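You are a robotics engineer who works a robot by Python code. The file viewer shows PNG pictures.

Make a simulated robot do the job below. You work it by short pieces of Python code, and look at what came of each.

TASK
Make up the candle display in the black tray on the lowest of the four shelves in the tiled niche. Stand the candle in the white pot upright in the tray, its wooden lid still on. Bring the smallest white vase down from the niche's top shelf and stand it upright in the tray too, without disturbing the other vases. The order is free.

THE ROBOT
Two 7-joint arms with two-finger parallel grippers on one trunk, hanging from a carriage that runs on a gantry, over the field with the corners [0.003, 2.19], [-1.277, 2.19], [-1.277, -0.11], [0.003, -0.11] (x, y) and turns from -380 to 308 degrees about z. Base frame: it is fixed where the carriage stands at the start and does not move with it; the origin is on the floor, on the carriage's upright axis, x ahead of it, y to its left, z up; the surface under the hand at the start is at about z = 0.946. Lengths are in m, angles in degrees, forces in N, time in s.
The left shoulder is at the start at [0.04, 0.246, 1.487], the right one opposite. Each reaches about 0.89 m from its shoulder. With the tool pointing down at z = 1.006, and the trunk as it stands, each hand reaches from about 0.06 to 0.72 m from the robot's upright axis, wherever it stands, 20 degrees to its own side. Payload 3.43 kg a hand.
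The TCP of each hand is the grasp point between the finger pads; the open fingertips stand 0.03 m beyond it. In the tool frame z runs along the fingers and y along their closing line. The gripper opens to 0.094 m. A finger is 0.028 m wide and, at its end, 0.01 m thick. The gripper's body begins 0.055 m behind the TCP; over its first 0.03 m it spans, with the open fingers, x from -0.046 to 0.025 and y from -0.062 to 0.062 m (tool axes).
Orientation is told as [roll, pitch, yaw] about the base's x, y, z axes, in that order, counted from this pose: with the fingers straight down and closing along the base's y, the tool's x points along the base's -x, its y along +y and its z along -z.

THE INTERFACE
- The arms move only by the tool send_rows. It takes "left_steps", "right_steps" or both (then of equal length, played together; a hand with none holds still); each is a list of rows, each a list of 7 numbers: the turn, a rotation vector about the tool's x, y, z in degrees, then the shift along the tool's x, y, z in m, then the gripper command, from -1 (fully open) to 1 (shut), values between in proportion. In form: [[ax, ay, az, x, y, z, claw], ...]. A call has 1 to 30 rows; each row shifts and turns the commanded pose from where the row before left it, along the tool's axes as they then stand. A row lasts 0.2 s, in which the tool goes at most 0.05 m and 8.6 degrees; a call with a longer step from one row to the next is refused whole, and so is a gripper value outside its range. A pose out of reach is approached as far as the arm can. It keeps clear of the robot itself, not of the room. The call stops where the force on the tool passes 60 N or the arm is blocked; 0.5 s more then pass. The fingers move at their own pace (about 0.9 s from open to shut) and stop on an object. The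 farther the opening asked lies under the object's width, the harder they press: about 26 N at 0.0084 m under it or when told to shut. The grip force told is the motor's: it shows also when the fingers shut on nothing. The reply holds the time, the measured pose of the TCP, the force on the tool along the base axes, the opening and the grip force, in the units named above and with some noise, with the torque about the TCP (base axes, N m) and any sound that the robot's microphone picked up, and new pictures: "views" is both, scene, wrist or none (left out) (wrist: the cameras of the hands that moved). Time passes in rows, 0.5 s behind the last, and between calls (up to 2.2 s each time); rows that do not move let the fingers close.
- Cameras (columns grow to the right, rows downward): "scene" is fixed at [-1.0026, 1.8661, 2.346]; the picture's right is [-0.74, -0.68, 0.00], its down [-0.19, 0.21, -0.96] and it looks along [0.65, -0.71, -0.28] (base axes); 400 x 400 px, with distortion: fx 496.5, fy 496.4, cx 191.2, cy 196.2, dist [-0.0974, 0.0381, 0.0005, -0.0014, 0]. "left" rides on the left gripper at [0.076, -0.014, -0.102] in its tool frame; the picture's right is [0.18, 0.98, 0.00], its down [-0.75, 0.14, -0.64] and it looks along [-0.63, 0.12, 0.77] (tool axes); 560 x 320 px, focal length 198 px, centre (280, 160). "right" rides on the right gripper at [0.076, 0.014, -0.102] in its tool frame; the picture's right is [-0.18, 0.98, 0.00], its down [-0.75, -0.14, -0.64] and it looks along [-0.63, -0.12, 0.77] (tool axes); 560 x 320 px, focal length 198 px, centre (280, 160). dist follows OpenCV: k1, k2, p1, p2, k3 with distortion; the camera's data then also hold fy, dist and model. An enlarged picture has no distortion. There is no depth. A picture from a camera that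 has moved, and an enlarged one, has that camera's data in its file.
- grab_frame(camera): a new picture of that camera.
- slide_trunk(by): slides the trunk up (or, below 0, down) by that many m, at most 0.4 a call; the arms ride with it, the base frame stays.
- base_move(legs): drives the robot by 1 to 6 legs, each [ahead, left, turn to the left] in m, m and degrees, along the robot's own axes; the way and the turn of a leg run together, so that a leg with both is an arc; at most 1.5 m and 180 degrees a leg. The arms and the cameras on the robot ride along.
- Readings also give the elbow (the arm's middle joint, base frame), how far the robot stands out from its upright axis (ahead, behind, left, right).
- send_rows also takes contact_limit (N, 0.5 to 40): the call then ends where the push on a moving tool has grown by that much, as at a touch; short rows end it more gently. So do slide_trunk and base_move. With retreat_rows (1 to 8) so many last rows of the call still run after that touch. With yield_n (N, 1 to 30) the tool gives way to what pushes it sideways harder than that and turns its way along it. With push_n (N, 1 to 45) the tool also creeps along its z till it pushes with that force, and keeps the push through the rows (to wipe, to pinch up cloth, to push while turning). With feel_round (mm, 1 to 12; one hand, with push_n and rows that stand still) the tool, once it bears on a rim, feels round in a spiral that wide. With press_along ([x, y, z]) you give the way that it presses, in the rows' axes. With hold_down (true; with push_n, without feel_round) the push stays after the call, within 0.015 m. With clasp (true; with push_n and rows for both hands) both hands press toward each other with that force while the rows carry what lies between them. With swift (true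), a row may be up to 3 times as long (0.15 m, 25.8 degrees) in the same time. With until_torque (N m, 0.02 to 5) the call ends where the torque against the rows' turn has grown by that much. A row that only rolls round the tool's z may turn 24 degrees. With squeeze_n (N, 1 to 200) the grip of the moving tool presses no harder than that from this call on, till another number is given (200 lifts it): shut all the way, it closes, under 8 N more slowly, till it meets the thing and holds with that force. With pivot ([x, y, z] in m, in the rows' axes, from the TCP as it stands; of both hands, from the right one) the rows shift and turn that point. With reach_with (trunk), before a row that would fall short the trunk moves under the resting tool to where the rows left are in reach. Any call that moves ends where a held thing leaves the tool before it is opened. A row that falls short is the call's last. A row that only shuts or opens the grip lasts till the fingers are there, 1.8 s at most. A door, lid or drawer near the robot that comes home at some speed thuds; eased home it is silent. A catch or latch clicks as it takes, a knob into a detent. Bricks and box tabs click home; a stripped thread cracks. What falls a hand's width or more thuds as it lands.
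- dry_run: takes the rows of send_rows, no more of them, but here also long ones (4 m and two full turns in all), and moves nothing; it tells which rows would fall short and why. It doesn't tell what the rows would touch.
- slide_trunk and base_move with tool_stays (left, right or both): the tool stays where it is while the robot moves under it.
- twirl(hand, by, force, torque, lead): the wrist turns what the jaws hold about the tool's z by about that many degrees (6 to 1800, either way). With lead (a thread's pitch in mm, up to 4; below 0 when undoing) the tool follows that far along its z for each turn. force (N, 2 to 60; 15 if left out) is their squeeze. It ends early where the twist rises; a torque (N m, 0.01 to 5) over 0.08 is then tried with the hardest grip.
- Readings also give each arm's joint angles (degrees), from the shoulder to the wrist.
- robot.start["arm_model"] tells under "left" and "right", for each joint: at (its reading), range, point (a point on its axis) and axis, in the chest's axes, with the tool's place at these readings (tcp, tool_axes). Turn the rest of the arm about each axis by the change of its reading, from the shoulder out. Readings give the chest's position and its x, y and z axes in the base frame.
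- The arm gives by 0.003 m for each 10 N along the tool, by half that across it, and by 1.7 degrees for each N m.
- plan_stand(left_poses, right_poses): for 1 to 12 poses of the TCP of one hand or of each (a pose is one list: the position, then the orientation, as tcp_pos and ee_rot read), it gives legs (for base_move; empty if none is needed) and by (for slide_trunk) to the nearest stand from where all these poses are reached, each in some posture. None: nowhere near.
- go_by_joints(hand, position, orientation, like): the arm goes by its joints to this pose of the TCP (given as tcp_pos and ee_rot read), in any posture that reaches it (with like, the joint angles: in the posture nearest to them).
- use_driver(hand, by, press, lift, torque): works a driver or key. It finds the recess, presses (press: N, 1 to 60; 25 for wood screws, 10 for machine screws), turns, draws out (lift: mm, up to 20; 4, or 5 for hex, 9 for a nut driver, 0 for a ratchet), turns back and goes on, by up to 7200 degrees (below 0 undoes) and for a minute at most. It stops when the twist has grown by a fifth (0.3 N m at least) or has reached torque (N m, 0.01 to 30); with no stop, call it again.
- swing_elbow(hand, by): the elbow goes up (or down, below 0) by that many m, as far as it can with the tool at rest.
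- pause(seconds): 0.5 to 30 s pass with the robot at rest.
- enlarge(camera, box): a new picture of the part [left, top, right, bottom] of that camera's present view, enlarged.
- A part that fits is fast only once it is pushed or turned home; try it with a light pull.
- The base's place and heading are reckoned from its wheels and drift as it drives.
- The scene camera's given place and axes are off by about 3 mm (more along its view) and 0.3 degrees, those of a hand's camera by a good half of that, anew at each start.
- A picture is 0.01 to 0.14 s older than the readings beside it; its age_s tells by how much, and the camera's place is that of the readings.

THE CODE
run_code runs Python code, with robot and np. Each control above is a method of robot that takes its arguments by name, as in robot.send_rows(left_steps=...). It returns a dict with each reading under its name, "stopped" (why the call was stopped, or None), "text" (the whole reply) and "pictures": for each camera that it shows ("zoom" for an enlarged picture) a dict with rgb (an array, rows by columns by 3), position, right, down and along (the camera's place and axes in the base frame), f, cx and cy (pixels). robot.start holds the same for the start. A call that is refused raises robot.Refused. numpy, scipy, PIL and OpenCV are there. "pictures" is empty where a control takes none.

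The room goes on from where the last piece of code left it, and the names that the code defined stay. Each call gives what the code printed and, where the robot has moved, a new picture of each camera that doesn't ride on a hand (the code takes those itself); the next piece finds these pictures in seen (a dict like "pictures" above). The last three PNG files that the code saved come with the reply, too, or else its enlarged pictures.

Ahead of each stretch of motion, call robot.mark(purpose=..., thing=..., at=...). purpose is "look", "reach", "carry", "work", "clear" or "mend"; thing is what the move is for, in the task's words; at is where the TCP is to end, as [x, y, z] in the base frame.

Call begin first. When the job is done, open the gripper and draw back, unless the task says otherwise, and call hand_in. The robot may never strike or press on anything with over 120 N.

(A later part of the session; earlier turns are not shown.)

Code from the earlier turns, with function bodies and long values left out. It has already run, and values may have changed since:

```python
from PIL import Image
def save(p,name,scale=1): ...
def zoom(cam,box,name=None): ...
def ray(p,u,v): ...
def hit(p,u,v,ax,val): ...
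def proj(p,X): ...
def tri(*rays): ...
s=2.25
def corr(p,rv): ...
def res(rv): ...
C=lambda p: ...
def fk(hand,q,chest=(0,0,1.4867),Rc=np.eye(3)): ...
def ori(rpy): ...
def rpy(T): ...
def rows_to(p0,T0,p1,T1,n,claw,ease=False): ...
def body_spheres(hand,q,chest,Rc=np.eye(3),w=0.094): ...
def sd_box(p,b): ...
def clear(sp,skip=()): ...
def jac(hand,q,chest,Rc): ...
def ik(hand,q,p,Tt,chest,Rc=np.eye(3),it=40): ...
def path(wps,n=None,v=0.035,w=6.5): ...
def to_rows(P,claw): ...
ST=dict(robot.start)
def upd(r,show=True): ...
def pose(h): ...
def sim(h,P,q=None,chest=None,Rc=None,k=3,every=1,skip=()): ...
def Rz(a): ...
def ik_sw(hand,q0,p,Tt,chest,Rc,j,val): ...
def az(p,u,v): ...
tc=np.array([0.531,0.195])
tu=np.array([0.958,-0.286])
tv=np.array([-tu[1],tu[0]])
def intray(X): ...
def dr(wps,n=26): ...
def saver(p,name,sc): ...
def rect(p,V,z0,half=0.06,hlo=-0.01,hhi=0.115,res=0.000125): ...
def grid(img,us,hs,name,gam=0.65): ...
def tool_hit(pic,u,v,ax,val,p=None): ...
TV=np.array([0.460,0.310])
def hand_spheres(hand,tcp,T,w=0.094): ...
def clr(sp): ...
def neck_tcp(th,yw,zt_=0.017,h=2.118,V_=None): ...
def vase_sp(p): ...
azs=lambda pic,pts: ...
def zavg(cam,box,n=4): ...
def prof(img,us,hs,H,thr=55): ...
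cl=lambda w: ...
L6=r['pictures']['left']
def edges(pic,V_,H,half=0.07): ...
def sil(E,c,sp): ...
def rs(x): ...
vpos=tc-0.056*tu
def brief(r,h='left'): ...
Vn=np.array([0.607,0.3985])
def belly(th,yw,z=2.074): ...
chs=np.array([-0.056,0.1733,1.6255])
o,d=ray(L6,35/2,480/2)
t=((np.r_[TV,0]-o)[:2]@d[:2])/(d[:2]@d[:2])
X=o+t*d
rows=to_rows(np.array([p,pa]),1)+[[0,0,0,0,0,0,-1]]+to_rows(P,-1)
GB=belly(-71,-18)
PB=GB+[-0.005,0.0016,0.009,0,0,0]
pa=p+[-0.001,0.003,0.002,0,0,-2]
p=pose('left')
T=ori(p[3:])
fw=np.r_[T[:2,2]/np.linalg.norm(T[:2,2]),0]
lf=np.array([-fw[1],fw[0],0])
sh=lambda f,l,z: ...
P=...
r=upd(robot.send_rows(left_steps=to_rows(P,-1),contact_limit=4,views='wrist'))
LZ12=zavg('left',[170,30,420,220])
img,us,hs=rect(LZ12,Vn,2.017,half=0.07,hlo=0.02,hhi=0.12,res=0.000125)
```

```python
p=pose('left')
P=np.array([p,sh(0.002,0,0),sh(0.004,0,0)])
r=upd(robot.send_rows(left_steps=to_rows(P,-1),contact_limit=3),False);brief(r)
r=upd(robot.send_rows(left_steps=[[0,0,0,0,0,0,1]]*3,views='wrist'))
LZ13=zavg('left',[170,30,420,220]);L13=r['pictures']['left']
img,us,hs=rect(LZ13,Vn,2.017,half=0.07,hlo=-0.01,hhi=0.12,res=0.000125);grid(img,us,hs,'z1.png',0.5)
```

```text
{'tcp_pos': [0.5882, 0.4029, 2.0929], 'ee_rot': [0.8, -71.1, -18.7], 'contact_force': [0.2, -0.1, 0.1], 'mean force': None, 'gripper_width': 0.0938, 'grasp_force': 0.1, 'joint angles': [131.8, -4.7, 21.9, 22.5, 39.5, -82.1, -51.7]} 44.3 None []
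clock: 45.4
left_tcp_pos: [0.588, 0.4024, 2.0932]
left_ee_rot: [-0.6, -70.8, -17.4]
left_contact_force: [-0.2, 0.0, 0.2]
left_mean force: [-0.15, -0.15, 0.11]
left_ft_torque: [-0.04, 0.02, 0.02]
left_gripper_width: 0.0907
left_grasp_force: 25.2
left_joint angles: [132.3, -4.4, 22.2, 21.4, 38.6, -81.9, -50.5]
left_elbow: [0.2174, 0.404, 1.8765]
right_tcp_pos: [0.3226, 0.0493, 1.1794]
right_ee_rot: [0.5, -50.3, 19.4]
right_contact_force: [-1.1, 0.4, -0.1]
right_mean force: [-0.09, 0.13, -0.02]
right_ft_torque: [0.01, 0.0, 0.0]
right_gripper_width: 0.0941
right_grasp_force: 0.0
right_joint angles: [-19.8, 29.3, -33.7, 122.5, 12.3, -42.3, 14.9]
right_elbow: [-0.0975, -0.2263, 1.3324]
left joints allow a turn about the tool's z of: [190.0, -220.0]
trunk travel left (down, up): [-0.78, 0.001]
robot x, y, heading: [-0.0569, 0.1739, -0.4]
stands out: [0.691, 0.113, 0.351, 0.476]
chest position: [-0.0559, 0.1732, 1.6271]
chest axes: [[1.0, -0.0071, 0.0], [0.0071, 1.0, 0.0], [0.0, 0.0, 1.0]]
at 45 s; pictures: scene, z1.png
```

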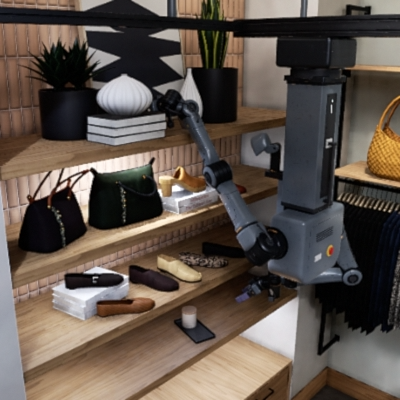

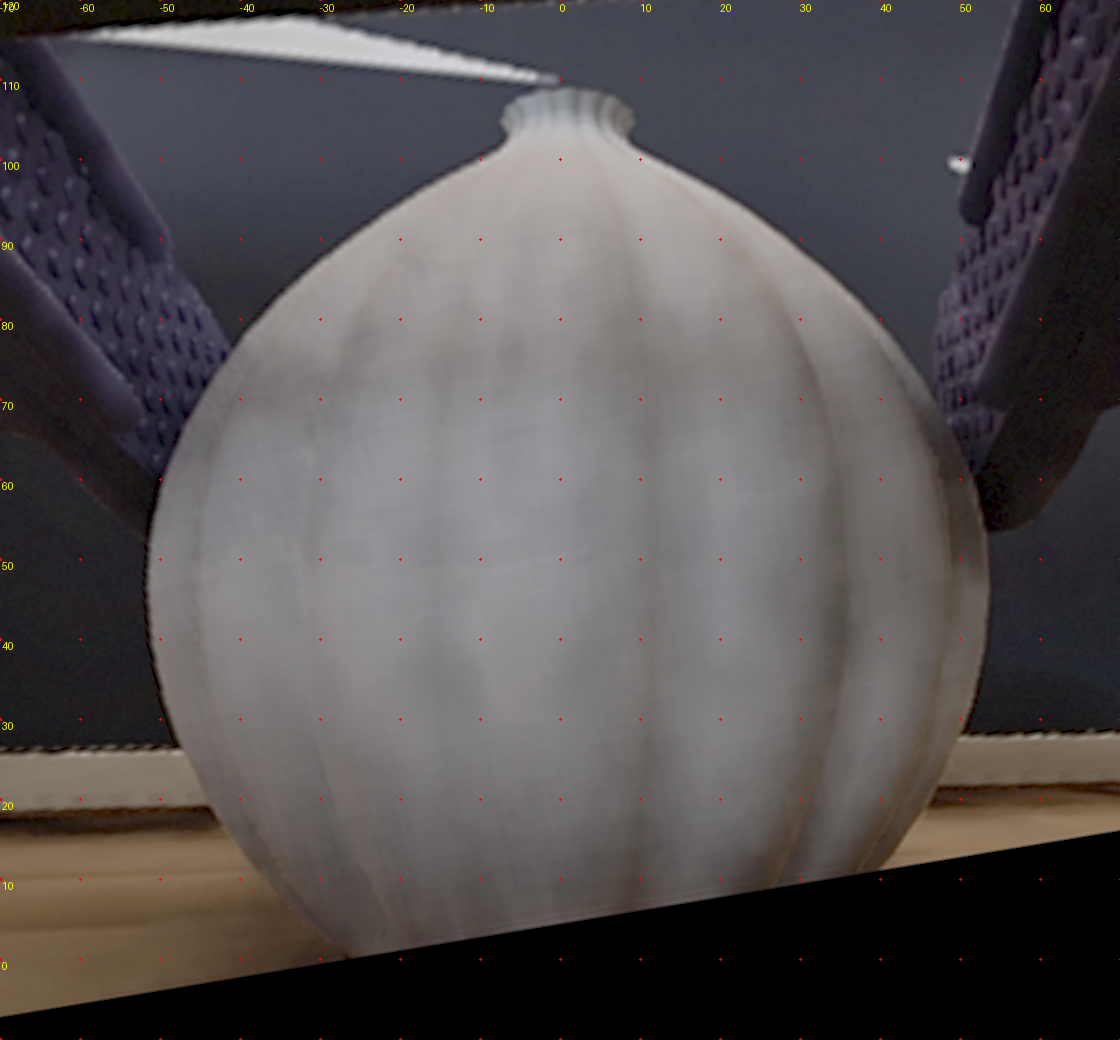

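```python
g=pose('left');GRV=g.copy();Tg=ori(g[3:]);Wt=Tg.T@(np.array([0.607,0.397,2.061])-g[:3]);print(Wt)
vase_sp=lambda p:[('vase',p[:3]+ori(p[3:])@Wt+[0,0,0.007],0.049)]
l1=g+[-0.012,0.006,0.012,0,0,1];PG2=np.array([0.535,0.445,2.132,g[3],g[4],-4])
Pa=path([g,l1],n=4);Pb=path([l1,PG2],n=7)
q=ST['left_joint angles']
for p in np.r_[Pa,Pb[1:]]:
    q,e=ik('left',q,p[:3],ori(p[3:]),chs,Rz(-0.3));print(p.round(3),q.round(0),round(e,4),clear(body_spheres('left',q,chs,Rz(-0.3))+vase_sp(p))[:4])
t=robot.dry_run(left_steps=to_rows(Pa,1)+to_rows(Pb,1))['text'];print(t)
if t.startswith('every'):
    robot.mark(purpose='carry',thing='the smallest white vase',at=[float(vpos[0])-0.019,float(vpos[1])+0.005,1.027])
    r=upd(robot.send_rows(left_steps=to_rows(Pa,1)+[[0,0,0,0,0,0,1]]*3,views='wrist'))
    L14=r['pictures']['left'];LZ14=zavg('left',[170,30,420,220])
    Image.fromarray((255*(np.vstack([LZ13['rgb'],LZ14['rgb']])/255.)**0.6).astype('uint8')).resize((980,1120),Image.LANCZOS).save('z1.png')
```

```text
[0.0239 0.0008 0.0292]
[  0.588   0.402   2.093  -0.6   -70.8   -17.4  ] [133.  -4.  22.  21.  38. -82. -50.] 0.0001 [(-0.0, 'vase', 'shelf4'), (0.011, 'cam', 'shelf4'), (0.012, 'finger', 'tall'), (0.016, 'fore', 'shelf4')]
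[  0.586   0.404   2.096  -0.6   -70.8   -17.202] [133.  -4.  22.  21.  38. -82. -50.] 0.0 [(0.002, 'vase', 'shelf4'), (0.012, 'finger', 'tall'), (0.014, 'cam', 'shelf4'), (0.018, 'fore', 'shelf4')]
[  0.582   0.405   2.099  -0.6   -70.8   -16.9  ] [134.  -4.  22.  20.  38. -82. -49.] 0.0001 [(0.006, 'vase', 'shelf4'), (0.012, 'finger', 'tall'), (0.017, 'cam', 'shelf4'), (0.023, 'fore', 'shelf4')]
[  0.578   0.407   2.103  -0.6   -70.8   -16.598] [134.  -4.  21.  20.  37. -82. -49.] 0.0001 [(0.01, 'vase', 'shelf4'), (0.011, 'finger', 'tall'), (0.021, 'cam', 'shelf4'), (0.027, 'fore', 'shelf4')]
[  0.576   0.408   2.105  -0.6   -70.8   -16.4  ] [135.  -4.  21.  19.  37. -82. -48.] 0.0 [(0.011, 'finger', 'tall'), (0.012, 'vase', 'shelf4'), (0.023, 'cam', 'shelf4'), (0.029, 'j6', 'books')]
[  0.572   0.412   2.108  -0.6   -70.8   -15.207] [135.  -3.  20.  19.  38. -83. -48.] 0.0001 [(0.011, 'finger', 'tall'), (0.015, 'vase', 'shelf4'), (0.026, 'cam', 'shelf4'), (0.031, 'j6', 'books')]
[  0.566   0.417   2.112  -0.6   -70.8   -13.461] [135.  -3.  18.  20.  40. -83. -49.] 0.0002 [(0.012, 'finger', 'tall'), (0.018, 'vase', 'shelf4'), (0.03, 'cam', 'shelf4'), (0.033, 'j6', 'books')]
[  0.559   0.423   2.116  -0.6   -70.8   -11.333] [136.  -3.  16.  20.  42. -83. -49.] 0.0 [(0.015, 'finger', 'tall'), (0.023, 'vase', 'shelf4'), (0.033, 'finger', 'books'), (0.034, 'cam', 'shelf4')]
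[  0.552   0.43    2.121  -0.6   -70.8    -9.067] [137.  -3.  13.  19.  43. -84. -48.] 0.0 [(0.018, 'finger', 'tall'), (0.028, 'vase', 'shelf4'), (0.031, 'finger', 'books'), (0.038, 'body', 'books')]
[  0.545   0.436   2.126  -0.6   -70.8    -6.939] [137.  -3.  11.  19.  44. -84. -48.] 0.0 [(0.02, 'finger', 'tall'), (0.029, 'finger', 'books'), (0.032, 'vase', 'shelf4'), (0.035, 'finger', 'big')]
[  0.539   0.441   2.129  -0.6   -70.8    -5.193] [138.  -3.   9.  19.  45. -84. -48.] 0.0002 [(0.023, 'finger', 'tall'), (0.026, 'finger', 'books'), (0.03, 'finger', 'big'), (0.035, 'body', 'books')]
[  0.535   0.445   2.132  -0.6   -70.8    -4.   ] [139.  -2.   8.  18.  45. -84. -47.] 0.0001 [(0.024, 'finger', 'books'), (0.025, 'finger', 'tall'), (0.027, 'finger', 'big'), (0.034, 'body', 'books')]
every row is in reach
clock: 46.9
left_tcp_pos: [0.576, 0.409, 2.1056]
left_ee_rot: [0.0, -70.9, -17.0]
left_contact_force: [0.0, 0.7, -2.3]
left_mean force: [-0.04, 0.3, -2.03]
left_ft_torque: [0.03, 0.06, 0.0]
left_gripper_width: 0.0907
left_grasp_force: 25.5
left_joint angles: [134.3, -3.5, 20.8, 20.0, 37.8, -82.6, -49.1]
left_elbow: [0.2072, 0.4066, 1.8848]
right_tcp_pos: [0.3225, 0.0493, 1.1794]
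right_ee_rot: [0.5, -50.3, 19.4]
right_contact_force: [0.8, -0.3, 0.5]
right_mean force: [0.07, -0.02, 0.23]
right_ft_torque: [0.02, -0.04, -0.01]
right_gripper_width: 0.0941
right_grasp_force: 0.1
right_joint angles: [-19.8, 29.3, -33.7, 122.5, 12.3, -42.3, 14.9]
right_elbow: [-0.0975, -0.2263, 1.3324]
left joints allow a turn about the tool's z of: [190.0, -220.0]
trunk travel left (down, up): [-0.78, 0.001]
robot x, y, heading: [-0.0569, 0.1739, -0.4]
stands out: [0.678, 0.113, 0.355, 0.476]
chest position: [-0.056, 0.1732, 1.6271]
chest axes: [[1.0, -0.0071, -0.0001], [0.0071, 1.0, -0.0001], [0.0001, 0.0001, 1.0]]
at 47 s; pictures: scene, z1.png
```

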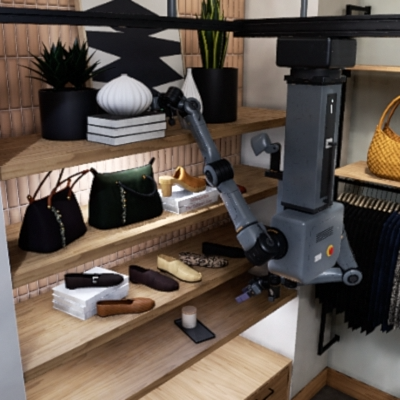

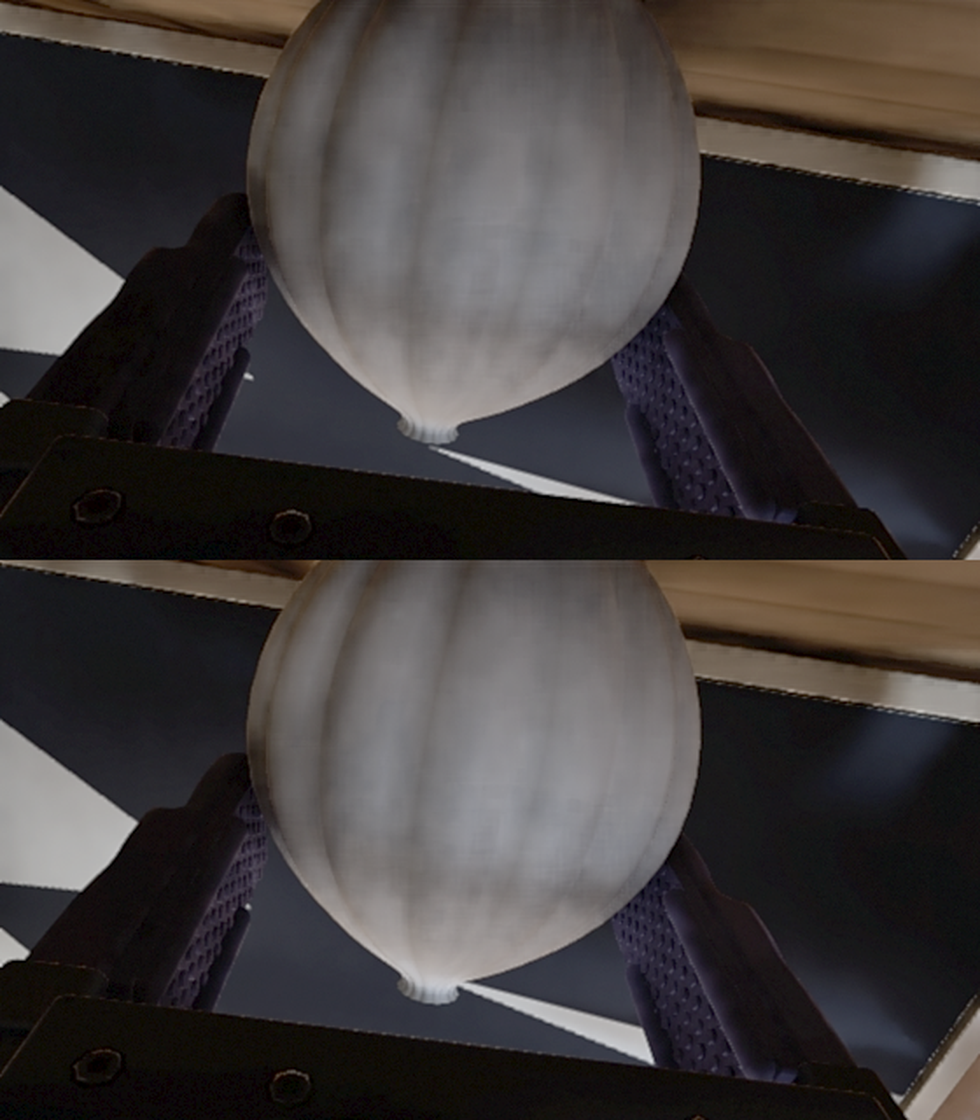

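```python
r=upd(robot.send_rows(left_steps=to_rows(Pb,1),views='wrist'),False);brief(r)
saver(r['pictures']['left'],'l.png',2)
for dx in np.linspace(0,-0.27,10):
    ch=chs+[dx,0,0];print(round(dx,3),clear(body_spheres('left',ST['left_joint angles'],ch,Rz(-0.3))+vase_sp(pose('left')+[dx,0,0,0,0,0]))[:4])
for dx in(-0.28,-0.32):
    p0=pose('left')+[dx,0,0,0,0,0]
    P=path([p0,[0.265,0.43,1.95,-0.6,-70.8,-4],[0.27,0.36,1.6,-0.6,-70.8,-10],[0.27,0.28,1.38,-0.6,-70.8,-14]],n=24)
    sim('left',P,chest=chs+[dx,0,0],Rc=Rz(-0.3),k=1,every=2)
```

```text
{'tcp_pos': [0.5367, 0.4468, 2.1315], 'ee_rot': [-0.8, -70.8, -4.0], 'contact_force': [-0.7, 0.8, -2.4], 'mean force': None, 'gripper_width': 0.0907, 'grasp_force': 26.5, 'joint angles': [138.8, -2.3, 8.6, 17.8, 46.5, -83.5, -48.7]} 48.8 None []
0.0 [(0.021, 'finger', 'books'), (0.025, 'finger', 'big'), (0.027, 'finger', 'tall'), (0.031, 'body', 'books')]
-0.03 [(0.021, 'finger', 'books'), (0.024, 'finger', 'tall'), (0.027, 'finger', 'big'), (0.031, 'body', 'books')]
-0.06 [(0.021, 'finger', 'books'), (0.022, 'finger', 'tall'), (0.031, 'body', 'books'), (0.031, 'finger', 'big')]
-0.09 [(0.021, 'finger', 'books'), (0.023, 'finger', 'tall'), (0.031, 'body', 'books'), (0.034, 'vase', 'books')]
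-0.12 [(0.021, 'finger', 'books'), (0.026, 'finger', 'tall'), (0.034, 'body', 'books'), (0.034, 'vase', 'books')]
-0.15 [(0.021, 'finger', 'books'), (0.034, 'vase', 'books'), (0.037, 'finger', 'tall'), (0.038, 'vase', 'shelf4')]
-0.18 [(0.025, 'finger', 'books'), (0.034, 'vase', 'books'), (0.038, 'vase', 'shelf4'), (0.054, 'vase', 'tall')]
-0.21 [(0.034, 'finger', 'books'), (0.039, 'vase', 'books'), (0.043, 'vase', 'shelf4'), (0.072, 'vase', 'tall')]
-0.24 [(0.052, 'vase', 'books'), (0.054, 'finger', 'books'), (0.056, 'vase', 'shelf4'), (0.092, 'vase', 'tall')]
-0.27 [(0.072, 'vase', 'books'), (0.075, 'vase', 'shelf4'), (0.08, 'finger', 'books'), (0.115, 'vase', 'tall')]
0 [  0.257   0.447   2.132  -0.8   -70.8    -4.   ] [139.  -2.   9.  17.  45. -83. -47.] 0.0001 elb [-0.1   0.41  1.9 ] [(0.088, 'finger', 'books')]
2 [  0.259   0.444   2.093  -0.741 -70.8    -4.   ] [131.  -4.   4.  29.  68. -89. -68.] 0.0 elb [-0.06  0.4   1.87] [(0.083, 'finger', 'books')]
4 [  0.262   0.44    2.041  -0.668 -70.8    -4.   ] [ 120.    3.  -17.   46.   84. -109.  -75.] 0.0002 elb [-0.01  0.42  1.82] [(0.08, 'finger', 'shelf4')]
6 [  0.264   0.433   1.979  -0.608 -70.8    -4.   ] [ 103.   10.  -22.   73.   70. -115.  -55.] 0.0025 elb [0.03 0.47 1.73] [(0.073, 'finger', 'shelf4')]
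8 [  0.266   0.424   1.907  -0.6   -70.8    -4.164] [  89.   13.  -22.   89.   65. -115.  -46.] 0.001 elb [0.04 0.48 1.65] [(0.095, 'finger', 'shelf4')]
10 [  0.268   0.412   1.829  -0.6   -70.8    -5.158] [  78.   16.  -24.  101.   69. -114.  -45.] 0.0 elb [0.03 0.5  1.58] [(0.157, 'finger', 'shelf4')]
12 [  0.269   0.396   1.748  -0.6   -70.8    -6.798] [  66.   16.  -25.  110.   74. -108.  -48.] 0.0 elb [0.02 0.5  1.51] [(0.1, 'finger', 'shelf3')]
14 [  0.27    0.377   1.668  -0.6   -70.8    -8.623] [  53.   10.  -24.  115.   81. -100.  -57.] 0.0002 elb [-0.01  0.46  1.45] [(0.065, 'finger', 'shelf3')]
16 [  0.27    0.358   1.592  -0.6   -70.8   -10.144] [ 41. -16.  -7. 118.  81. -83. -86.] 0.0001 elb [-0.06  0.32  1.4 ] [(0.065, 'finger', 'shelf3')]
18 [  0.27    0.336   1.523  -0.6   -70.8   -11.373] [ 20. -23.   3. 122.   6. -73. -29.] 0.0048 elb [-0.16  0.29  1.34] [(0.108, 'finger', 'shelf3')]
20 [  0.27    0.315   1.464  -0.6   -70.8   -12.449] [ 12. -23.   3. 119.  -4. -63. -21.] 0.0002 elb [-0.2   0.29  1.33] [(0.155, 'finger', 'shelf2')]
22 [  0.27    0.295   1.416  -0.6   -70.8   -13.333] [  7. -23.   2. 116.  -6. -55. -21.] 0.0002 elb [-0.23  0.29  1.32] [(0.113, 'finger', 'shelf2')]
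24 [  0.27   0.28   1.38  -0.6  -70.8  -14.  ] [  4. -23.   1. 112.  -7. -49. -21.] 0.0002 elb [-0.24  0.29  1.32] [(0.087, 'finger', 'shelf2')]
0 [  0.217   0.447   2.132  -0.8   -70.8    -4.   ] [139.  -2.   9.  17.  45. -83. -47.] 0.0001 elb [-0.14  0.41  1.9 ] [(0.125, 'finger', 'books')]
2 [  0.23    0.444   2.094  -0.743 -70.8    -4.   ] [132.  -4.   7.  27.  62. -86. -64.] 0.0 elb [-0.1   0.4   1.87] [(0.111, 'finger', 'books')]
4 [  0.247   0.44    2.044  -0.67  -70.8    -4.   ] [123.  -4.   2.  38.  78. -89. -77.] 0.0 elb [-0.07  0.39  1.83] [(0.095, 'finger', 'shelf4')]
6 [  0.262   0.434   1.983  -0.61  -70.8    -4.   ] [ 109.    1.  -13.   55.   84. -103.  -75.] 0.0001 elb [-0.02  0.42  1.76] [(0.076, 'finger', 'shelf4')]
8 [  0.266   0.425   1.912  -0.6   -70.8    -4.134] [  95.    9.  -23.   74.   84. -111.  -66.] 0.0001 elb [-0.    0.46  1.69] [(0.092, 'finger', 'shelf4')]
10 [  0.268   0.412   1.834  -0.6   -70.8    -5.096] [  82.   11.  -25.   88.   84. -110.  -62.] 0.0001 elb [0.   0.47 1.61] [(0.153, 'finger', 'shelf4')]
12 [  0.269   0.396   1.752  -0.6   -70.8    -6.732] [  69.    8.  -21.   99.   84. -103.  -64.] 0.0002 elb [-0.01  0.46  1.53] [(0.102, 'finger', 'shelf3')]
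14 [  0.27    0.378   1.67   -0.6   -70.8    -8.571] [ 56.  -5. -11. 105.  84. -91. -77.] 0.0001 elb [-0.04  0.38  1.46] [(0.065, 'finger', 'shelf3')]
16 [  0.27    0.358   1.594  -0.6   -70.8   -10.114] [ 39. -23.   4. 113.  45. -77. -64.] 0.012 elb [-0.11  0.29  1.4 ] [(0.065, 'finger', 'shelf3')]
18 [  0.27    0.337   1.524  -0.6   -70.8   -11.353] [ 26. -23.   7. 114.   3. -70. -27.] 0.0006 elb [-0.17  0.29  1.36] [(0.107, 'finger', 'shelf3')]
20 [  0.27    0.315   1.465  -0.6   -70.8   -12.437] [ 18. -23.   6. 112.  -4. -61. -22.] 0.0002 elb [-0.21  0.29  1.34] [(0.156, 'finger', 'shelf2')]
22 [  0.27    0.295   1.416  -0.6   -70.8   -13.328] [ 14. -23.   5. 108.  -6. -54. -21.] 0.0002 elb [-0.23  0.29  1.33] [(0.114, 'finger', 'shelf2')]
24 [  0.27   0.28   1.38  -0.6  -70.8  -14.  ] [ 11. -23.   4. 105.  -7. -48. -21.] 0.0002 elb [-0.24  0.29  1.32] [(0.087, 'finger', 'shelf2')]
at 49 s; pictures: scene, l.png
```

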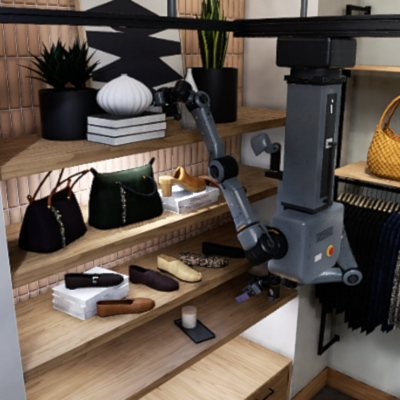

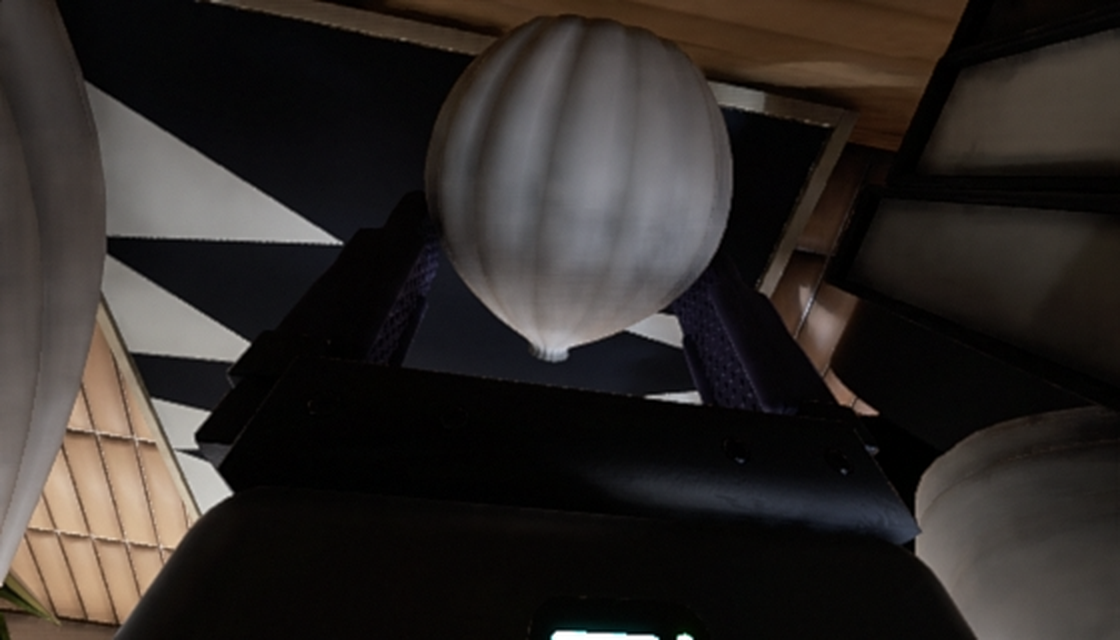

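```python
r=upd(robot.base_move(legs=[[-0.32,0.0,0]]))
L15=robot.grab_frame(camera='left')['pictures']['left'];saver(L15,'l.png',2)
Z1b=zoom('scene',[80,40,220,180],'z1.png')
```

```text
clock: 51.0
left_tcp_pos: [0.2064, 0.4546, 2.1302]
left_ee_rot: [-0.6, -70.8, -3.4]
left_contact_force: [0.1, 0.2, -2.9]
left_ft_torque: [-0.02, 0.03, 0.01]
left_gripper_width: 0.0907
left_grasp_force: 25.7
left_joint angles: [138.8, -2.3, 8.6, 17.8, 46.5, -83.6, -48.7]
left_elbow: [-0.1439, 0.413, 1.9034]
right_tcp_pos: [-0.002, 0.0549, 1.1792]
right_ee_rot: [0.5, -50.3, 19.9]
right_contact_force: [-0.4, 0.4, 0.8]
right_ft_torque: [-0.02, 0.03, 0.0]
right_gripper_width: 0.0941
right_grasp_force: 0.1
right_joint angles: [-19.8, 29.3, -33.7, 122.5, 12.3, -42.3, 14.9]
right_elbow: [-0.4197, -0.2252, 1.3315]
trunk travel left (down, up): [-0.78, 0.001]
robot x, y, heading: [-0.3824, 0.1758, 0.2]
stands out: [0.627, 0.113, 0.348, 0.476]
chest position: [-0.3822, 0.1731, 1.6262]
chest axes: [[1.0, 0.005, -0.0001], [-0.005, 1.0, -0.0001], [0.0001, 0.0001, 1.0]]
(400, 400, 3) {'position': array([-1.0026,  1.8661,  2.346 ]), 'right': array([-0.7358, -0.6772,  0.    ]), 'down': array([-0.1888,  0.2051, -0.9604]), 'along': array([ 0.6503, -0.7067, -0.2787]), 'f': 1395.6, 'cx': 317.2, 'cy': 445.4, 'age_s': 0.101}
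at 51 s; pictures: scene, l.png, z1.png
```

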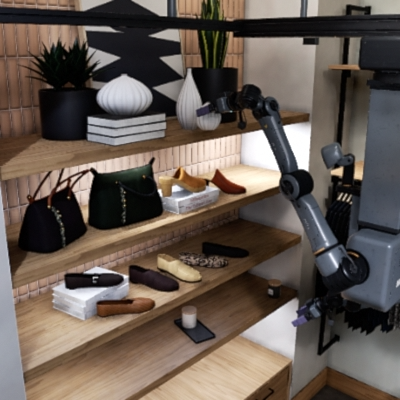

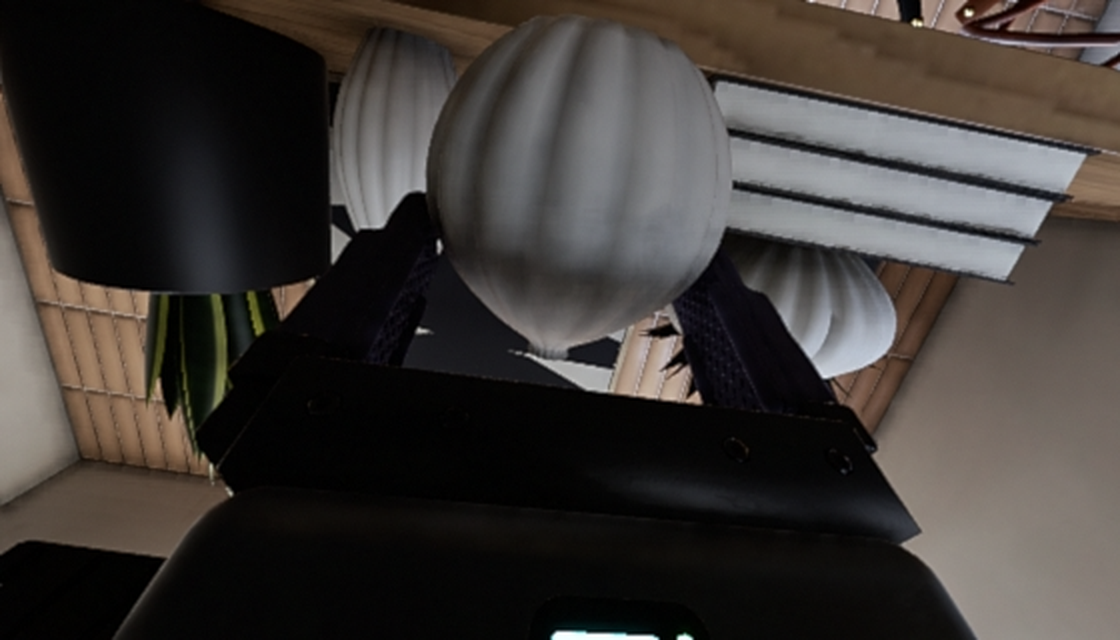

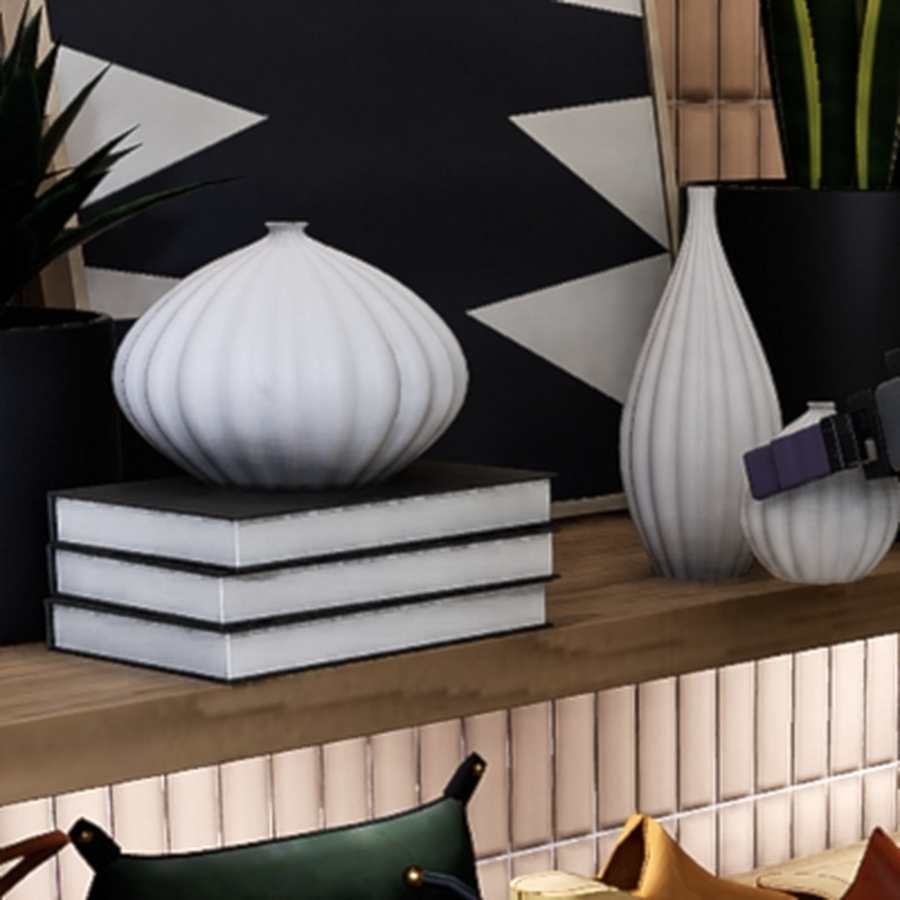

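```python
cu=0.056
vpos=tc+(-0.052)*tu+0.002*tv;print(vpos)
yv=-12;Tf=ori([-0.3,-70.85,yv]);PLc=np.r_[vpos-(Tf@Wt)[:2],2.093-2.017+0.951,-0.3,-70.85,yv];print(PLc)
def down(dz):
    p0=pose('left');o=np.array([0,0,dz,0,0,0])
    return path([p0,np.array([0.262,0.43,1.56,-0.3,-70.85,-4])+o,np.array([0.275,0.33,1.24,-0.3,-70.85,-9])+o,np.array([0.34,0.255,1.11,-0.3,-70.85,yv])+o,PLc+[-0.015,0.003,0.042,0,0,0]+o,PLc+[0,0,0.02,0,0,0]+o],n=30)
P=down(0.38)
q=sim('left',P,Rc=Rz(0.3),k=0,every=2)
print(robot.dry_run(left_steps=to_rows(P,1))['text'],np.linalg.norm(np.array(to_rows(P,-1))[:,3:6],axis=1).max())
```

```text
[0.4818 0.2118]
[  0.4623   0.2152   1.027   -0.3    -70.85   -12.    ]
0 [  0.206   0.455   2.13   -0.6   -70.8    -3.4  ] [139.  -2.   8.  18.  47. -84. -49.] 0.0 elb [-0.14  0.41  1.9 ] []
2 [  0.219   0.452   2.099  -0.531 -70.811  -3.422] [132.  -4.   7.  26.  61. -86. -62.] 0.0 elb [-0.11  0.4   1.88] []
4 [  0.233   0.448   2.059  -0.445 -70.826  -3.506] [125.  -4.   4.  36.  74. -89. -73.] 0.0 elb [-0.08  0.4   1.84] []
6 [  0.249   0.442   2.011  -0.358 -70.84   -3.672] [116.  -3.  -4.  46.  84. -95. -80.] 0.0002 elb [-0.05  0.4   1.8 ] []
8 [  0.26    0.433   1.956  -0.303 -70.849  -3.921] [ 103.    3.  -16.   62.   84. -105.  -73.] 0.0001 elb [-0.02  0.43  1.73] []
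10 [  0.265   0.421   1.895  -0.3   -70.85   -4.338] [  92.    7.  -22.   76.   84. -109.  -66.] 0.0001 elb [-0.01  0.45  1.67] []
12 [  0.267   0.404   1.827  -0.3   -70.85   -5.174] [  81.    8.  -24.   87.   84. -107.  -63.] 0.0002 elb [-0.01  0.46  1.6 ] []
14 [  0.269   0.382   1.757  -0.3   -70.85   -6.337] [  70.    5.  -22.   96.   84. -101.  -64.] 0.0001 elb [-0.02  0.44  1.54] []
16 [  0.271   0.358   1.688  -0.3   -70.85   -7.654] [ 59.  -7. -14. 102.  83. -88. -74.] 0.0 elb [-0.04  0.37  1.48] []
18 [  0.275   0.332   1.624  -0.3   -70.85   -8.925] [ 45. -23.  -3. 107.  60. -75. -69.] 0.0004 elb [-0.1   0.29  1.43] []
20 [  0.29    0.301   1.562  -0.3   -70.85  -10.417] [ 34. -23.  -2. 107.  26. -68. -40.] 0.0002 elb [-0.14  0.29  1.38] []
22 [  0.32    0.27    1.511  -0.3   -70.85  -11.739] [ 31. -23.  -1.  98.  14. -59. -29.] 0.0002 elb [-0.16  0.29  1.37] []
24 [  0.356   0.247   1.481  -0.3   -70.85  -12.   ] [ 34. -23.  -0.  88.  11. -51. -26.] 0.0002 elb [-0.14  0.29  1.38] []
26 [  0.405   0.229   1.467  -0.3   -70.85  -12.   ] [ 41. -23.   3.  73.   9. -43. -24.] 0.0 elb [-0.11  0.29  1.41] []
28 [  0.443   0.219   1.452  -0.3   -70.85  -12.   ] [ 49. -21.   6.  58.   7. -36. -21.] 0.0 elb [-0.08  0.3   1.44] []
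30 [  0.462   0.215   1.427  -0.3   -70.85  -12.   ] [ 53. -20.   7.  47.   6. -29. -20.] 0.0 elb [-0.07  0.31  1.46] []
every row is in reach 0.03691700649188011
at 51 s; pictures: scene
```

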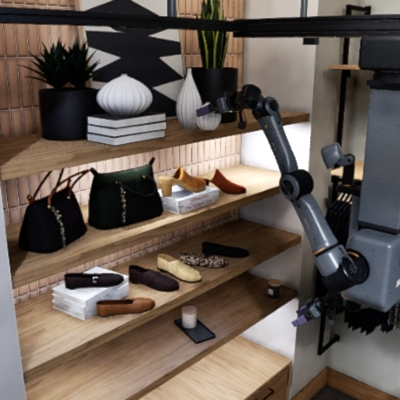

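```python
robot.mark(purpose='carry',thing='the smallest white vase',at=[float(x) for x in PLc[:3]])
r=upd(robot.slide_trunk(by=-0.38),False);brief(r)
p0=pose('left')
P=path([p0,[0.26,0.44,1.56,-0.3,-70.85,-4],[0.268,0.37,1.24,-0.3,-70.85,-7],[0.335,0.27,1.11,-0.3,-70.85,-11],PLc+[-0.015,0.004,0.046,0,0,0],PLc+[0,0,0.025,0,0,0]],n=30)
rows=to_rows(P,1)
print([clear(hand_spheres('left',p[:3],ori(p[3:]))+vase_sp(p))[0] for p in P])
t=robot.dry_run(left_steps=rows)['text'];print(t)
if t.startswith('every') and not r['stopped'] and r['left_gripper_width']>0.09:
    r=upd(robot.send_rows(left_steps=rows[:25],views='wrist'));print(P[25])
    L16=r['pictures']['left'];saver(L16,'l.png',2)
    ZB2=zoom('scene',[165,285,245,365],'z1.png')
```

```text
{'tcp_pos': [0.2064, 0.4535, 1.7515], 'ee_rot': [-0.6, -70.9, -3.5], 'contact_force': [-0.3, 0.4, -2.3], 'mean force': None, 'gripper_width': 0.0907, 'grasp_force': 25.5, 'joint angles': [139.0, -2.3, 8.8, 17.4, 46.6, -83.3, -48.8]} 56.0 None []
[(0.114, 'vase', 'shelf3'), (0.104, 'vase', 'shelf3'), (0.092, 'vase', 'shelf3'), (0.081, 'vase', 'shelf3'), (0.073, 'vase', 'shelf3'), (0.065, 'vase', 'shelf3'), (0.058, 'vase', 'shelf3'), (0.058, 'vase', 'shelf3'), (0.068, 'vase', 'shelf3'), (0.087, 'vase', 'shelf3'), (0.112, 'vase', 'shelf3'), (0.125, 'vase', 'shelf2'), (0.095, 'vase', 'shelf2'), (0.069, 'vase', 'shelf2'), (0.049, 'vase', 'shelf2'), (0.041, 'vase', 'shelf2'), (0.041, 'vase', 'shelf2'), (0.042, 'vase', 'shelf2'), (0.052, 'vase', 'shelf2'), (0.066, 'vase', 'shelf2'), (0.082, 'vase', 'shelf2'), (0.098, 'vase', 'shelf2'), (0.109, 'vase', 'shelf1'), (0.092, 'vase', 'shelf1'), (0.081, 'vase', 'shelf1'), (0.075, 'vase', 'shelf1'), (0.069, 'vase', 'shelf1'), (0.063, 'vase', 'shelf1'), (0.056, 'vase', 'shelf1'), (0.046, 'vase', 'shelf1'),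 (0.032, 'vase', 'shelf1')]
every row is in reach
clock: 62.8
left_tcp_pos: [0.3794, 0.2443, 1.0938]
left_ee_rot: [-0.2, -70.6, -11.7]
left_contact_force: [0.0, 0.3, -1.8]
left_ft_torque: [-0.02, 0.03, -0.01]
left_gripper_width: 0.0907
left_grasp_force: 25.5
left_joint angles: [39.5, -3.4, -17.7, 81.3, 0.7, -49.9, 8.9]
left_elbow: [-0.1068, 0.3905, 1.0058]
right_tcp_pos: [-0.004, 0.0546, 0.7979]
right_ee_rot: [0.5, -50.3, 19.9]
right_contact_force: [1.0, 0.8, 0.3]
right_ft_torque: [0.01, 0.0, 0.02]
right_gripper_width: 0.0941
right_grasp_force: 0.1
right_joint angles: [-19.8, 29.3, -33.8, 122.4, 12.3, -42.3, 14.9]
right_elbow: [-0.4195, -0.2249, 0.9516]
left joints allow a turn about the tool's z of: [320.0, -40.0]
trunk travel left (down, up): [-0.4, 0.381]
robot x, y, heading: [-0.3828, 0.1758, 0.2]
stands out: [0.806, 0.113, 0.307, 0.476]
chest position: [-0.3828, 0.1754, 1.2464]
chest axes: [[1.0, 0.005, -0.0002], [-0.005, 1.0, 0.0001], [0.0002, -0.0001, 1.0]]
[  0.3792   0.2448   1.0947  -0.3    -70.85   -11.5897]
(400, 400, 3) {'position': array([-1.0026,  1.8661,  2.346 ]), 'right': array([-0.7358, -0.6772,  0.    ]), 'down': array([-0.1888,  0.2051, -0.9604]), 'along': array([ 0.6503, -0.7067, -0.2787]), 'f': 2428.5, 'cx': 131.0, 'cy': -436.1, 'age_s': 0.112}
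at 63 s; pictures: scene, l.png, z1.png
```

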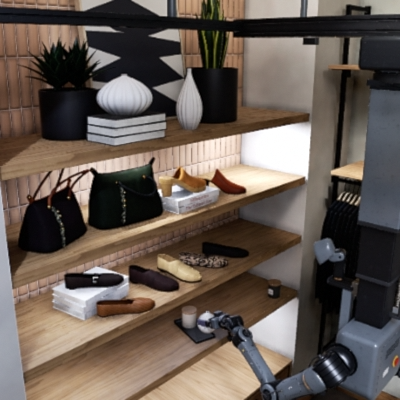

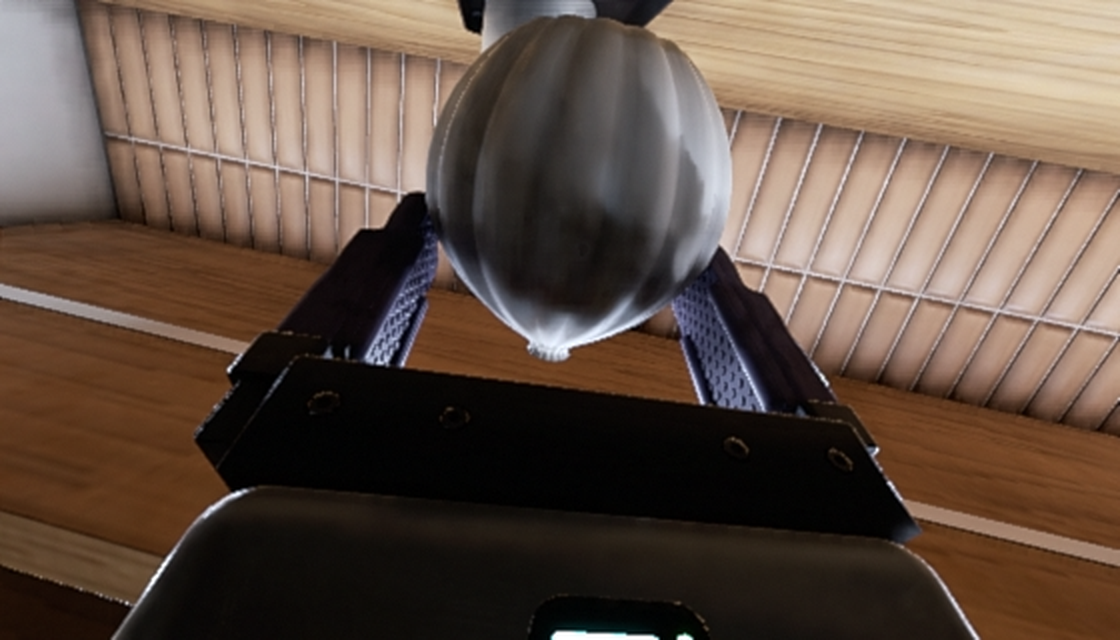

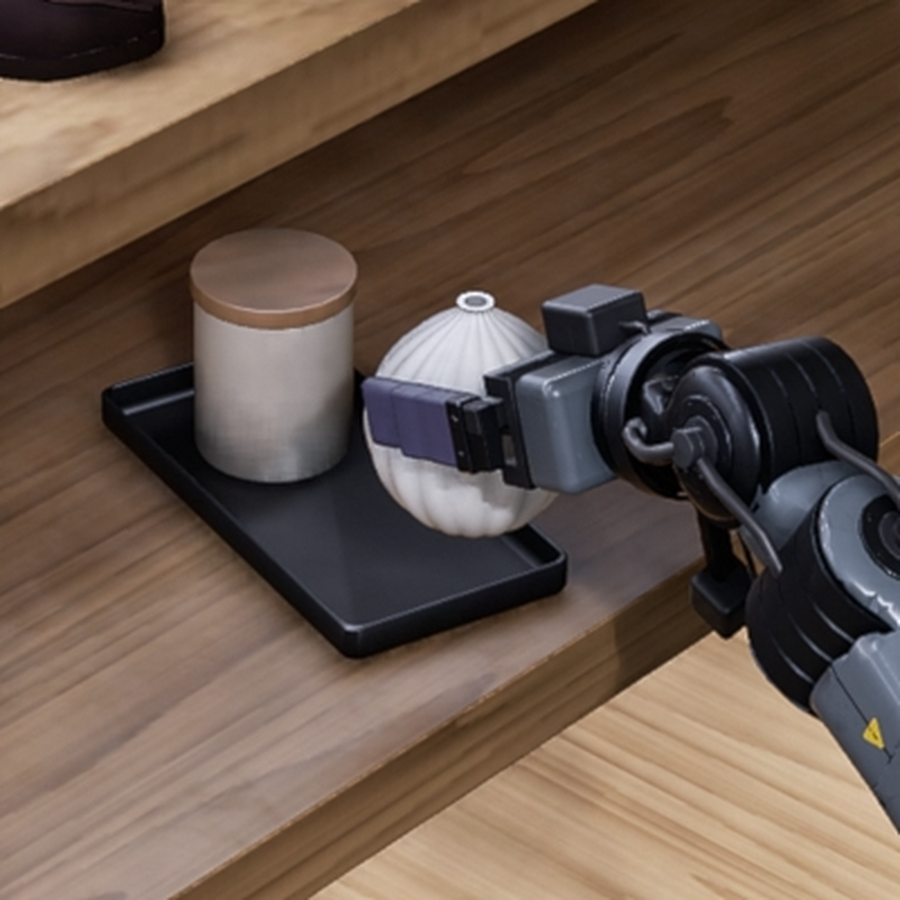

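```python
p=pose('left');T=ori(p[3:]);W=p[:3]+T@Wt;nk=W+[0,0,0.06];print(nk,hit(C(ZB2),475/s,300/s,2,nk[2]))
for x,uv in((-0.014,(361,383)),(0.014,(375,443))):
    X=p[:3]+T@[x,0.0555,0.03];print(X,hit(C(ZB2),uv[0]/s,uv[1]/s,2,X[2]))
print('tray by hand cam',[intray(hit(L16,u/2,v/2,2,0.963)) for u,v in[(466,28),(640,26),(670,0)]])
a1,a2=az(L16,483/2,25/2),az(L16,597/2,12/2);print('candle',intray(L16['position'][:2]+0.0385/np.sin(abs(a1-a2)/2)*np.array([np.cos((a1+a2)/2),np.sin((a1+a2)/2)])))
```

```text
[0.3988 0.241  1.1215] [0.4043 0.2392 1.1215]
[0.4231 0.2918 1.097 ] [0.4218 0.2944 1.097 ]
[0.414  0.2937 1.0706] [0.4137 0.2941 1.0706]
tray by hand cam [array([ 0.0961, -0.0563]), array([0.0012, 0.055 ]), array([-0.0417,  0.0564])]
candle [ 0.0564 -0.0026]
at 63 s; pictures: none, as the robot has not moved
```

```python
vpos=tc-0.055*tu;PLc=np.r_[vpos-(Tf@Wt)[:2],1.027,-0.3,-70.85,yv]
robot.mark(purpose='carry',thing='the smallest white vase',at=[float(x) for x in PLc[:3]])
P=path([pose('left'),PLc+[-0.012,0.004,0.042,0,0,0],PLc+[0,0,0.013,0,0,0]],n=7)
r=upd(robot.send_rows(left_steps=to_rows(P,1)),False);brief(r)
p=pose('left')
if not r['stopped']:
    P=np.array([p,p+[0,0,-0.004,0,0,0]]+[p+[0,0,-0.004-0.002*i,0,0,0] for i in range(1,9)])
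    r=upd(robot.send_rows(left_steps=to_rows(P,1),contact_limit=3,views='wrist'))
    saver(r['pictures']['left'],'l.png',2);ZB3=zoom('scene',[165,285,245,365],'z1.png')
```

```text
{'tcp_pos': [0.4566, 0.2141, 1.0413], 'ee_rot': [-0.1, -71.1, -11.9], 'contact_force': [-0.2, -0.5, -2.8], 'mean force': None, 'gripper_width': 0.0907, 'grasp_force': 25.3, 'joint angles': [52.3, -8.3, -18.3, 48.6, 2.4, -30.3, 9.5]} 64.9 None []
clock: 67.0
left_tcp_pos: [0.4562, 0.2155, 1.0231]
left_ee_rot: [-0.1, -71.1, -12.0]
left_contact_force: [-1.0, 0.1, 0.3]
left_ft_torque: [-0.02, 0.04, 0.01]
left_gripper_width: 0.0907
left_grasp_force: 26.1
left_joint angles: [51.7, -8.3, -18.4, 46.8, 2.5, -27.8, 9.5]
left_elbow: [-0.0626, 0.3641, 1.0623]
right_tcp_pos: [-0.0038, 0.0545, 0.798]
right_ee_rot: [0.5, -50.3, 19.9]
right_contact_force: [-0.4, 0.5, -1.1]
right_ft_torque: [0.0, 0.0, 0.03]
right_gripper_width: 0.0941
right_grasp_force: 0.0
right_joint angles: [-19.7, 29.3, -33.7, 122.4, 12.3, -42.3, 15.0]
right_elbow: [-0.4195, -0.2249, 0.9516]
left joints allow a turn about the tool's z of: [320.0, -70.0]
trunk travel left (down, up): [-0.4, 0.381]
robot x, y, heading: [-0.3829, 0.1758, 0.2]
stands out: [0.884, 0.113, 0.311, 0.476]
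chest position: [-0.3827, 0.1753, 1.2465]
chest axes: [[1.0, 0.005, 0.0], [-0.005, 1.0, 0.0001], [0.0, -0.0001, 1.0]]
(400, 400, 3) {'position': array([-1.0026,  1.8661,  2.346 ]), 'right': array([-0.7358, -0.6772,  0.    ]), 'down': array([-0.1888,  0.2051, -0.9604]), 'along': array([ 0.6503, -0.7067, -0.2787]), 'f': 2428.5, 'cx': 131.0, 'cy': -436.1, 'age_s': 0.098}
at 67 s; pictures: scene, l.png, z1.png
```

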